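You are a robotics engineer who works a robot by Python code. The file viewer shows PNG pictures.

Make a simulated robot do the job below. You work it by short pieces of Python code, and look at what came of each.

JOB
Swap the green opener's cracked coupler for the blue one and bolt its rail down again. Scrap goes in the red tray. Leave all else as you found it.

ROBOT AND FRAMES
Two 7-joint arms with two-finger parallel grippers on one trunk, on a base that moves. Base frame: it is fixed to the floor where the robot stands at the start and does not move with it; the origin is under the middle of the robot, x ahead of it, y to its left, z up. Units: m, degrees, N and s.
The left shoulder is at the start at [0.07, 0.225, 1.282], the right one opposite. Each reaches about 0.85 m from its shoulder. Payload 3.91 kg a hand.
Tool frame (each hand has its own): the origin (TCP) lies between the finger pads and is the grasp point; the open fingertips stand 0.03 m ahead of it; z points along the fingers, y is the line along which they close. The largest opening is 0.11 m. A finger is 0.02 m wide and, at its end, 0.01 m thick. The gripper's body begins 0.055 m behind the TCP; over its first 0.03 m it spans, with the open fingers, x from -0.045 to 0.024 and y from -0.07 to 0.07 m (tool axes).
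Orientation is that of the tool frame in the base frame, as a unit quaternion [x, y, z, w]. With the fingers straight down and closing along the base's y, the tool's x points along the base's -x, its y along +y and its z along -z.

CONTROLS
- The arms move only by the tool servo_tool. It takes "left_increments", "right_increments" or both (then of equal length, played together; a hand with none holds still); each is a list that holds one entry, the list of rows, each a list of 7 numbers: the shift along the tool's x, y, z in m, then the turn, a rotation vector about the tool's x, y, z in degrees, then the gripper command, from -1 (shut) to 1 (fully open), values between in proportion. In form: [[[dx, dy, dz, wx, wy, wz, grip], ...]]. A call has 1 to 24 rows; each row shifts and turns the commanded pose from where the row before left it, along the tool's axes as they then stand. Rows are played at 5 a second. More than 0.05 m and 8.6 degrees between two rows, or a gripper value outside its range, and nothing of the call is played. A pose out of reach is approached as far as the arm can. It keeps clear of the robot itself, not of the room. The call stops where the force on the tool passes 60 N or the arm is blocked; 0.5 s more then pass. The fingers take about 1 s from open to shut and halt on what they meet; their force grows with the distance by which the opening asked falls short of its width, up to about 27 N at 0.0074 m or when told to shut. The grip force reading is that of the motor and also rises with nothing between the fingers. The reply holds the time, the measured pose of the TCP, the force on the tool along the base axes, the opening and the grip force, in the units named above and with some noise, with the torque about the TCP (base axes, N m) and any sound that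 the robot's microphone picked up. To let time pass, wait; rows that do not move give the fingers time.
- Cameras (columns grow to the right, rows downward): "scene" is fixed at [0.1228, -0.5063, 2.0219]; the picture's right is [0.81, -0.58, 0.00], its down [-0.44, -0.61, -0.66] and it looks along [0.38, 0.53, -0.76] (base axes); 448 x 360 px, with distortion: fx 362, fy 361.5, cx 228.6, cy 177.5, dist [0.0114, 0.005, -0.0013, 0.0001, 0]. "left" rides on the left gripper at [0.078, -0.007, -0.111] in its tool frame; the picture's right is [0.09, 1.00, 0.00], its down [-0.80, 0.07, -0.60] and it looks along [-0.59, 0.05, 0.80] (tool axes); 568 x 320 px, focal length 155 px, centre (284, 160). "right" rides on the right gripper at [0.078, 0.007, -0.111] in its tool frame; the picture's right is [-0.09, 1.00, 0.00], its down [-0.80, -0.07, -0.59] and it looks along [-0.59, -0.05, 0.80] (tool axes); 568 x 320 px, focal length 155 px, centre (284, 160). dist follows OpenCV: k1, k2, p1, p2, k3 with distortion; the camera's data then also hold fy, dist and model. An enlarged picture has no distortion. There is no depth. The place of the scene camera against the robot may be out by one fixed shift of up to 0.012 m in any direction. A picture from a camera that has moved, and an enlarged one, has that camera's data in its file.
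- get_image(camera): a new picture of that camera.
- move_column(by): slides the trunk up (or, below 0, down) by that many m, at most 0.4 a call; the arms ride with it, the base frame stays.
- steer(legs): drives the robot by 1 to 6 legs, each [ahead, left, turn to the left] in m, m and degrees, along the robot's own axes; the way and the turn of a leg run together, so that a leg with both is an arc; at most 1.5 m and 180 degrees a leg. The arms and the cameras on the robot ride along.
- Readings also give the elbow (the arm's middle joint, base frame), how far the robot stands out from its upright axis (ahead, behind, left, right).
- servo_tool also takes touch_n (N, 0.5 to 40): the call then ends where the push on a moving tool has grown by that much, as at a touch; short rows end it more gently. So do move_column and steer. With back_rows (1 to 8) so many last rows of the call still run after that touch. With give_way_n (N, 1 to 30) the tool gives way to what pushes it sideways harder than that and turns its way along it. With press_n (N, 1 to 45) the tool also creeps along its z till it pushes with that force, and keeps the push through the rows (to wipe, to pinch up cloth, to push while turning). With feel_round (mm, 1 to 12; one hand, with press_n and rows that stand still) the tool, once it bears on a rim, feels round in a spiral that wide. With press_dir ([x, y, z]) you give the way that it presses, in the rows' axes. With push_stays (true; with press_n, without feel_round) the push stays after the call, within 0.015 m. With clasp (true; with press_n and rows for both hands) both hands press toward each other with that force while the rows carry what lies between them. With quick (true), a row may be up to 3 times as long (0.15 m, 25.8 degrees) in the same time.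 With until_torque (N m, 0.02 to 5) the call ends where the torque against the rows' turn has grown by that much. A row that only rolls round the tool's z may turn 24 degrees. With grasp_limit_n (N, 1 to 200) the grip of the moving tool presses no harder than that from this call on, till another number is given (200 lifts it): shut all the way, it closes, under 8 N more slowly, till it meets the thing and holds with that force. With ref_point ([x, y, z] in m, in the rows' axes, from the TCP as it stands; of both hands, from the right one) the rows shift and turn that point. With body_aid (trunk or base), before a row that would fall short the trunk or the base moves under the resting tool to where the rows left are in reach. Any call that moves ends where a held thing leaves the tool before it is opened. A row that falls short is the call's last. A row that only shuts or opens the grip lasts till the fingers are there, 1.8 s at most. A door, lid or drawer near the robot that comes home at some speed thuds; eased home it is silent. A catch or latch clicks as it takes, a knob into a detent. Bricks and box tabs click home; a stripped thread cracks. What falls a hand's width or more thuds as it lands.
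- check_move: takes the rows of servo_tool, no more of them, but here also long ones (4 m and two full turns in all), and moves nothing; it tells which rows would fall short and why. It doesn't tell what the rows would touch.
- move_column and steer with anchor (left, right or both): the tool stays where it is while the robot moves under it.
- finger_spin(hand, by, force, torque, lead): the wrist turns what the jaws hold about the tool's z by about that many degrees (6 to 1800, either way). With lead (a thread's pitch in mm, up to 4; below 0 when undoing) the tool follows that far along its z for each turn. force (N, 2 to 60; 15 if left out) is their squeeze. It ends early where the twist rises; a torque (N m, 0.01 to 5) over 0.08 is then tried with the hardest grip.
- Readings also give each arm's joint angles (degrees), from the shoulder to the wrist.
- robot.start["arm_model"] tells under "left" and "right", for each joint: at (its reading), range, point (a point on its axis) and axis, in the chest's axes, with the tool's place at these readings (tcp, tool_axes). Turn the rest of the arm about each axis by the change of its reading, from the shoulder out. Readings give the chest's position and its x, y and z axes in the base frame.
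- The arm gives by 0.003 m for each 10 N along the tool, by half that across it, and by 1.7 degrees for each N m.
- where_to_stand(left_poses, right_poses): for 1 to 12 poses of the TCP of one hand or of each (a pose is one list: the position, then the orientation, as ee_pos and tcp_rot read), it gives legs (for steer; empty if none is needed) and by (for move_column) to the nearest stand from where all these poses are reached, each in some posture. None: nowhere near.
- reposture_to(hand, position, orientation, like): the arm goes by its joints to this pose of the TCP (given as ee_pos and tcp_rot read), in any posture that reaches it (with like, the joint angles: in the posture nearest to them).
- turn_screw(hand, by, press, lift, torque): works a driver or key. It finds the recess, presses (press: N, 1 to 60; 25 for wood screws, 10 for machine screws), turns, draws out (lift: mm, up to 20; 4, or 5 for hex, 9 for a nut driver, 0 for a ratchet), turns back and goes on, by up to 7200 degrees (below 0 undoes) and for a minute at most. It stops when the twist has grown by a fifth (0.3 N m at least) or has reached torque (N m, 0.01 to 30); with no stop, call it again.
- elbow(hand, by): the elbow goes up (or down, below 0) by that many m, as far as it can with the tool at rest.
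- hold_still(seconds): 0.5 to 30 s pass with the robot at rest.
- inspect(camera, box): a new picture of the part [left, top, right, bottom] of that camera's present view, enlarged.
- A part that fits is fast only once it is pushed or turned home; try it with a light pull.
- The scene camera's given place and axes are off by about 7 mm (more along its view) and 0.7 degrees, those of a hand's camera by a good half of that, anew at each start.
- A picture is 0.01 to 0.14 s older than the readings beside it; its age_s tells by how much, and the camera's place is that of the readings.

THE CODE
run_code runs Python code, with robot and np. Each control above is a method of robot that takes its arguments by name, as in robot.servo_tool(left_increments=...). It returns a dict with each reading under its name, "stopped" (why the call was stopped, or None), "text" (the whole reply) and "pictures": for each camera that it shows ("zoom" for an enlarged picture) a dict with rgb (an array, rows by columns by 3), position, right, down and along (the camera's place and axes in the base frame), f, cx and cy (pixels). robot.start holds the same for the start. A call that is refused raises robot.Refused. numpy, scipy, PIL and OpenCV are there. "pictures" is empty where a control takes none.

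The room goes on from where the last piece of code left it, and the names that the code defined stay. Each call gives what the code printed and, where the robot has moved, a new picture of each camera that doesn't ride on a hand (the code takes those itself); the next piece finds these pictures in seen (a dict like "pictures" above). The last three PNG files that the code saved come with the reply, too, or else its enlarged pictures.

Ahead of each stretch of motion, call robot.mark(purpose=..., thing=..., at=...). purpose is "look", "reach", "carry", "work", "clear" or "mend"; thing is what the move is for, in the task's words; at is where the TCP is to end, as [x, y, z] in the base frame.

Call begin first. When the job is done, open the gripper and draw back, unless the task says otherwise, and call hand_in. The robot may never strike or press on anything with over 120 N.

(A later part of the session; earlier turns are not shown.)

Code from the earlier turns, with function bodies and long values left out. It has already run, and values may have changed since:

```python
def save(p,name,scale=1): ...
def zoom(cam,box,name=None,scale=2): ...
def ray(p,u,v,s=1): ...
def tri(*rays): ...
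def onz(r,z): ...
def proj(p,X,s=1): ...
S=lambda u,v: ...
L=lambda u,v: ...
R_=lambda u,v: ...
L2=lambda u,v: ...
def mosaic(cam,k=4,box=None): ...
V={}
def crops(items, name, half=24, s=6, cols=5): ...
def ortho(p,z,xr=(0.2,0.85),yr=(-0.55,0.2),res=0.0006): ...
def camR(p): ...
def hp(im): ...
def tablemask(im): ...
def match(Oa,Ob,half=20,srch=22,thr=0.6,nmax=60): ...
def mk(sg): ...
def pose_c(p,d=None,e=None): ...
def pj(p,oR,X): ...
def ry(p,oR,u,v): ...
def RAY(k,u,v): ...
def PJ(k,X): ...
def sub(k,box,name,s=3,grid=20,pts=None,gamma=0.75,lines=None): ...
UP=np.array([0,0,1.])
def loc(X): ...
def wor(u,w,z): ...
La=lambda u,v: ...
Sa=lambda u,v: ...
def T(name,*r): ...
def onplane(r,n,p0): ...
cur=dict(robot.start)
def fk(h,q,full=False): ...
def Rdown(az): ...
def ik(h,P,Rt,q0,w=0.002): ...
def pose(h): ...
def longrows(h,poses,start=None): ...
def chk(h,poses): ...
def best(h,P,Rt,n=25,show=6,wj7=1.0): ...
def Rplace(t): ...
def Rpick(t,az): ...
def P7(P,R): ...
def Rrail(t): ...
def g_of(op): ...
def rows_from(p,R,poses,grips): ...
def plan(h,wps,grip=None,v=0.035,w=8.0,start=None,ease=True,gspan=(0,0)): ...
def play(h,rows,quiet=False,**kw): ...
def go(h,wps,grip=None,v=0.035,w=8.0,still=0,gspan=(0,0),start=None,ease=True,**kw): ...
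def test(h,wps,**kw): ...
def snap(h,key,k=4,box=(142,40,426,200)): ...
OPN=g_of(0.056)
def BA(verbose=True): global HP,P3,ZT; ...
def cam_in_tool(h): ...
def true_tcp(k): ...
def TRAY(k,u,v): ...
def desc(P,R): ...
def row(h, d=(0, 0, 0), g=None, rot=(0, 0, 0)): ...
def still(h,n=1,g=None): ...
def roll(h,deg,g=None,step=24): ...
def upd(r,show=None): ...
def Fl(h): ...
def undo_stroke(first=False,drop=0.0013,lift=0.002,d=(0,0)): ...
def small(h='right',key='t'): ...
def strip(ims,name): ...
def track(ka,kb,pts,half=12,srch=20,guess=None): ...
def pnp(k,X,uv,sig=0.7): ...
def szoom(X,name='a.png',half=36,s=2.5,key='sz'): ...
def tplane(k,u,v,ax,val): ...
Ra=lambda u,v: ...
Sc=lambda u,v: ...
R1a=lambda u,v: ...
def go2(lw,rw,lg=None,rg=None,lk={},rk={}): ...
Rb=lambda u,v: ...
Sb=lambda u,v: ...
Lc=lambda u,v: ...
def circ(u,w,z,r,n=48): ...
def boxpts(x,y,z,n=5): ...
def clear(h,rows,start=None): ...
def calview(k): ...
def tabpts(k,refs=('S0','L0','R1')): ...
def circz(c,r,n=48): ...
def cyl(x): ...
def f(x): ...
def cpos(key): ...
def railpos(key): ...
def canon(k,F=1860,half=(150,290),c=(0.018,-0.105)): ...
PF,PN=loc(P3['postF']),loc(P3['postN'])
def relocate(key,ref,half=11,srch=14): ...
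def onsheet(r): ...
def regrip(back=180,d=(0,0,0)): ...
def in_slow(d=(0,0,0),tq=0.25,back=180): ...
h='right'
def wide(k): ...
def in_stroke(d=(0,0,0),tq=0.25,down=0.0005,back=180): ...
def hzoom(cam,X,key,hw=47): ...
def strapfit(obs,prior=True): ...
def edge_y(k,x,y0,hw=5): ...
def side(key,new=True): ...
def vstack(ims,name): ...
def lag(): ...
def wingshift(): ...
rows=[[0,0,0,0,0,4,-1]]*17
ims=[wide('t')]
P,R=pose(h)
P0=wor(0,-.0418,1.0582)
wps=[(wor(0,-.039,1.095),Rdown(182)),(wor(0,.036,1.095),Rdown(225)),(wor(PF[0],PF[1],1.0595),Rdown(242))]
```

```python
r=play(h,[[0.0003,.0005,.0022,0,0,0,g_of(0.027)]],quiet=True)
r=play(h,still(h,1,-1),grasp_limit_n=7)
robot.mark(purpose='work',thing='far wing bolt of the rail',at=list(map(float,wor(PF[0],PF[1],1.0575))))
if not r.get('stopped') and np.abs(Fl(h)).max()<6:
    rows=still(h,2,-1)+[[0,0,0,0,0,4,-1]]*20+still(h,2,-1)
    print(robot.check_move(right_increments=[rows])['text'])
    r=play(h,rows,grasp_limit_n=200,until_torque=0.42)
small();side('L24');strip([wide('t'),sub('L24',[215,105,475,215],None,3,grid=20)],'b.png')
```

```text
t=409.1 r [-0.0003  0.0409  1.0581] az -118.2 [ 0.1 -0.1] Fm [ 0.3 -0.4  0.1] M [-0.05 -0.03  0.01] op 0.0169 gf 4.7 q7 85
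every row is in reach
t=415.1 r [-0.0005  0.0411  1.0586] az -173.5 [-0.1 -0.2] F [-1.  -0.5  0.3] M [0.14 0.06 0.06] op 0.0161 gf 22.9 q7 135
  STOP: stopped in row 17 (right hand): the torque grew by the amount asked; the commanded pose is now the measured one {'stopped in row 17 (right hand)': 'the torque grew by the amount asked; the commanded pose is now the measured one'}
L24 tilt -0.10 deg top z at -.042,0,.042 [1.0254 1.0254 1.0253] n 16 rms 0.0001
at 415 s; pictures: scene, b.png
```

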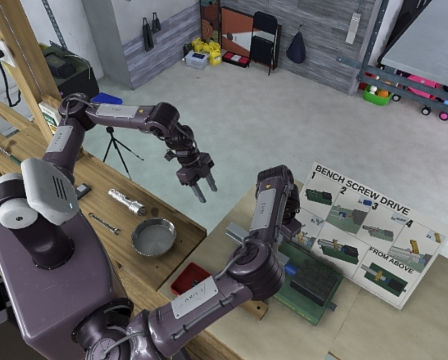

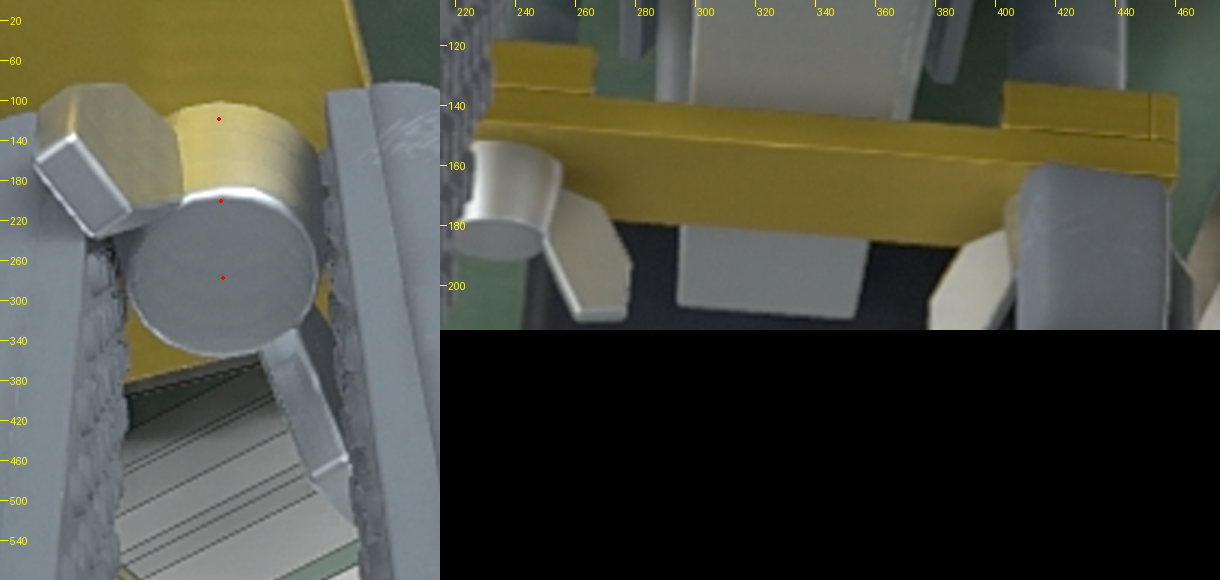

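```python
RPARK=wor(0.24,-0.10,1.16)
robot.mark(purpose='clear',thing='far wing bolt',at=list(map(float,RPARK)))
play(h,still(h,1,OPN),quiet=True)
P,R=pose(h)
wps=[(P+UP*0.045,R),(RPARK,R)]
test(h,wps,v=0.04)
```

```text
11 every row is in reach
at 416 s; pictures: scene
```

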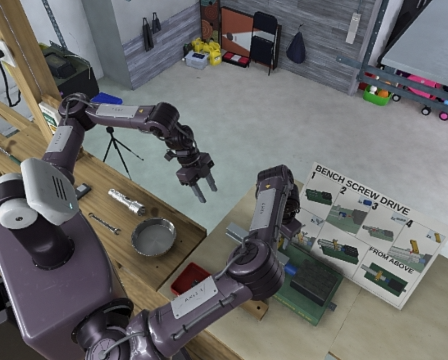

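```python
go(h,wps,v=0.04)
V['SE']=mosaic('scene',5,[160,150,448,360])
save(V['SE'],'c.png')
ln=[circz(P3[n],.0075) for n in('boltN','boltF')]
strip([sub(k,[470,400,700,640],None,3.2,grid=0) for k in('S0','SE')],'a.png')
side('L25')
sub('L25',[200,40,490,260],'b.png',4,grid=20)
```

```text
t=419.0 r [ 0.2388 -0.0992  1.1599] az -173.3 [-0.1 -0.2] F [-0.3 -0.4 -0.4] M [-0.01 -0.03  0.01] op 0.0564 gf 0.1 q7 108
L25 tilt 0.06 deg top z at -.042,0,.042 [1.0251 1.0252 1.0252] n 17 rms 0.00012
at 419 s; pictures: scene, c.png, a.png, b.png
```

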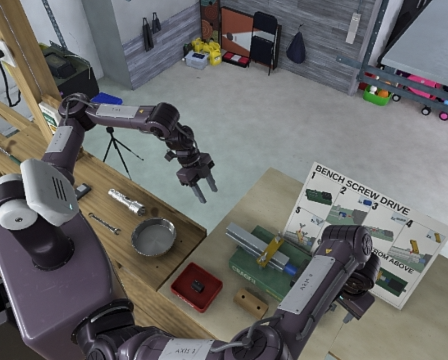

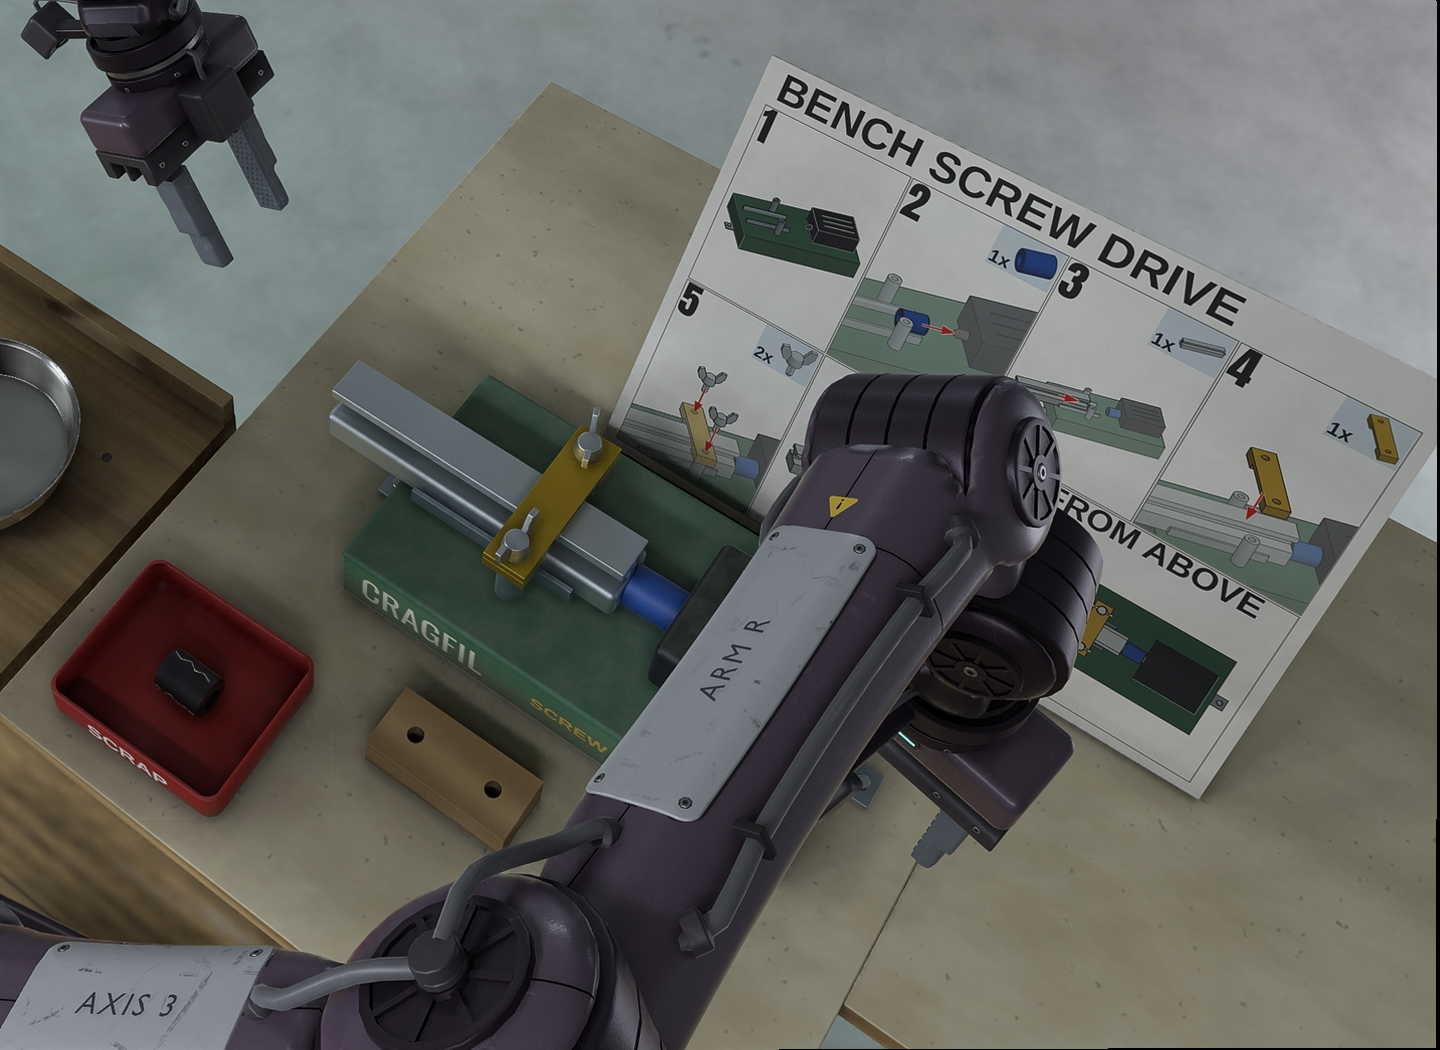

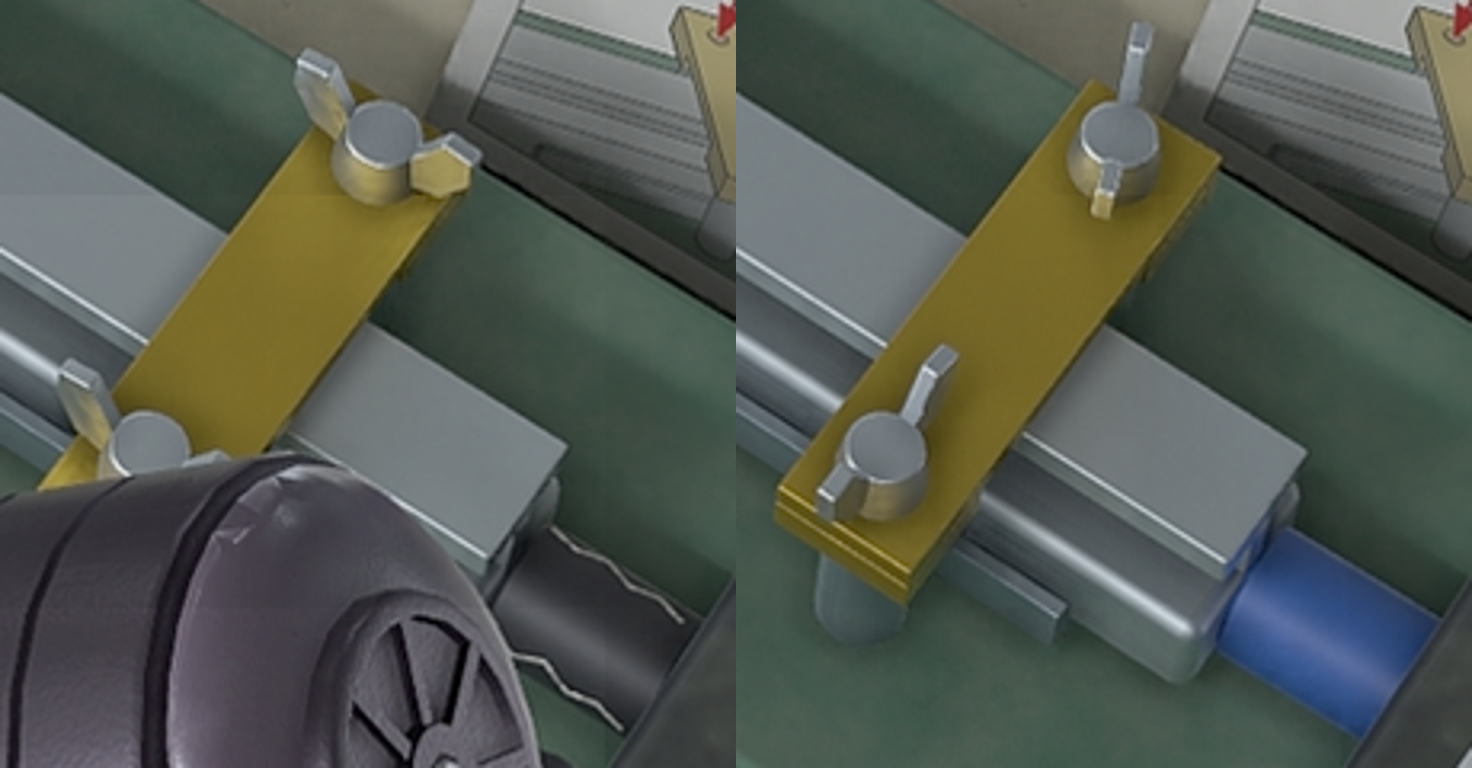

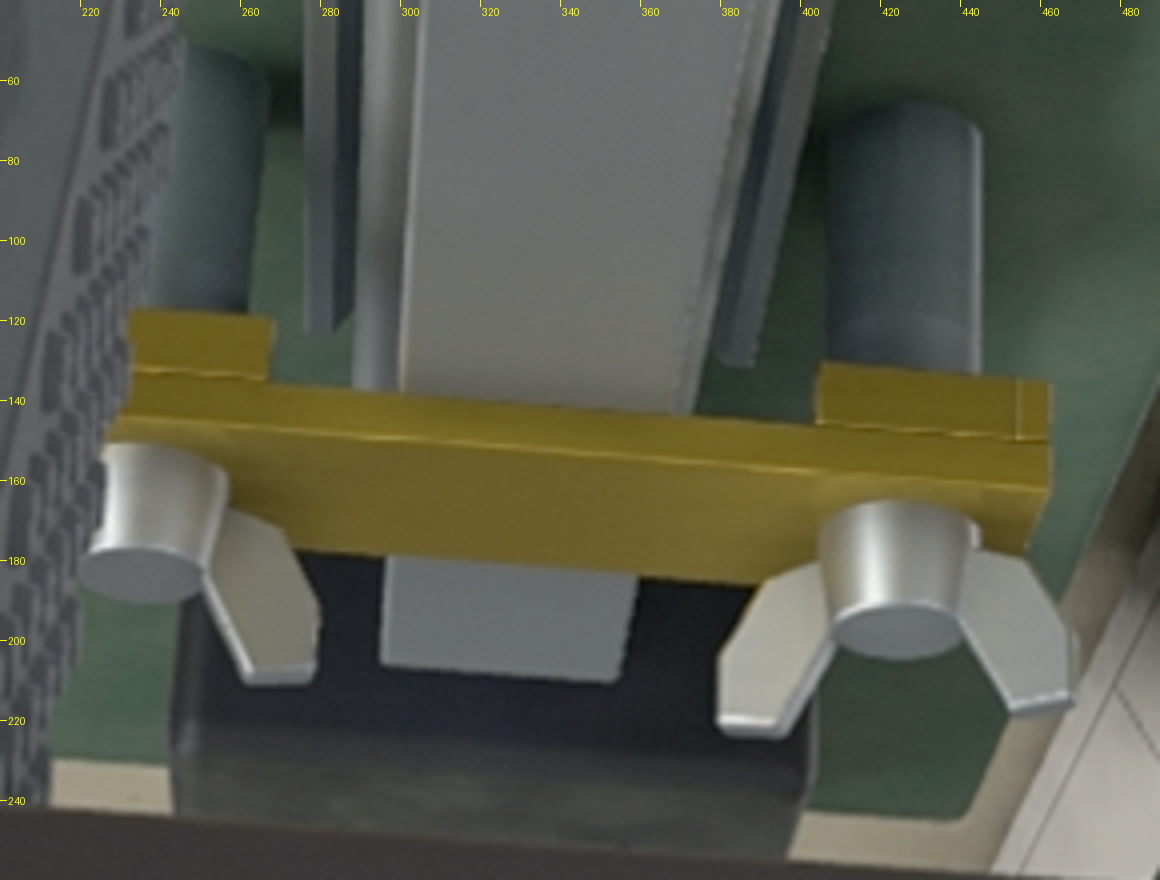

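```python
from scipy.ndimage import map_coordinates,gaussian_filter
def gimg(k):
    g=np.log(np.asarray(V[k]['rgb']).astype(float)+8);return [gaussian_filter(g[...,c],0.6) for c in range(3)]
G0,G1=gimg('S0'),gimg('SE')
for n,bad in(('boltN',(107.5,198)),('boltF',(107.5,221.5))):
    a=np.arange(0,360,2.);ok=np.ones(len(a),bool)
    for b in bad: ok&=np.abs((a-b+90)%180-90)>24
    X=np.array([P3[n]+r*np.array([np.cos(t),np.sin(t),0]) for t in np.radians(a[ok]) for r in np.linspace(.0055,.0088,8)])
    u0=PJ('S0',X)
    if n=='boltN': k=u0[:,1]<545;X=X[k];u0=u0[k]
    s0=np.array([map_coordinates(g,(u0[:,::-1]-.5).T,order=3) for g in G0]);res=[]
    dz=np.arange(-.0015,.00151,.00005)
    for d in dz:
        u1=PJ('SE',X+UP*d);s1=np.array([map_coordinates(g,(u1[:,::-1]-.5).T,order=1) for g in G1]);res.append(np.corrcoef((s0-s0.mean(1,keepdims=True)).ravel(),(s1-s1.mean(1,keepdims=True)).ravel())[0,1])
    print(n,'height change mm',round(dz[np.argmax(res)]*1000,2),'corr',round(max(res),3))
for n,uv in(('railEn',(331.3,390.3)),('railEf',(357,360)),('railMf',(647.3,539.3))):
    t=track('S0','SE',[uv],half=7,srch=6)[0];print(n,((loc(onz(RAY('SE',*t[:2]),1.0185))-loc(onz(RAY('S0',*uv),1.0185)))*1000).round(1),t[2].round(2))
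print('tray, sheet, pan px shift',(track('S0','SE',[(158,565),(213,805),(772,60),(70,420)],half=12,srch=8)[:,:2]-[(158,565),(213,805),(772,60),(70,420)]).round(1).tolist())
print('block',PJ('SE',P3['hole1']),PJ('SE',P3['hole2']))
ln=[circ(.0625,0,.9873,.0137),circ(.097,0,.9873,.0137)]
sub('SE',[590,530,720,650],'a.png',5,grid=0,lines=ln)
print(cur['left_opening'],cur['right_opening'])
```

```text
boltN height change mm -0.2 corr 0.939
boltF height change mm -0.25 corr 0.936
railEn [0.6 0.5 0. ] 0.95
railEf [1.4 0.6 0. ] 0.88
railMf [ 1.1 -0.6  0. ] 0.99
tray, sheet, pan px shift [[-0.0, -0.0], [0.1, 0.1], [0.0, -0.0], [0.1, -0.1]]
block [415.8231 734.8417] [493.1156 789.6343]
0.046 0.0564
at 419 s; pictures: a.png
```

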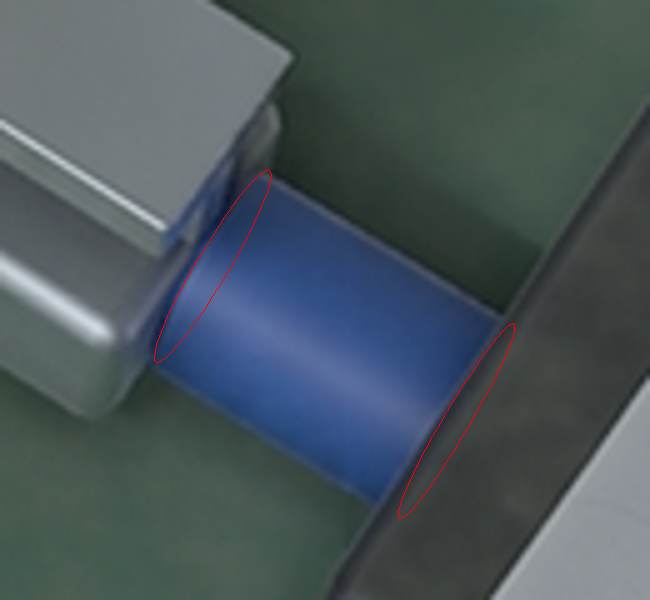

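Request:
hand_in()

```text
Handed in.
```

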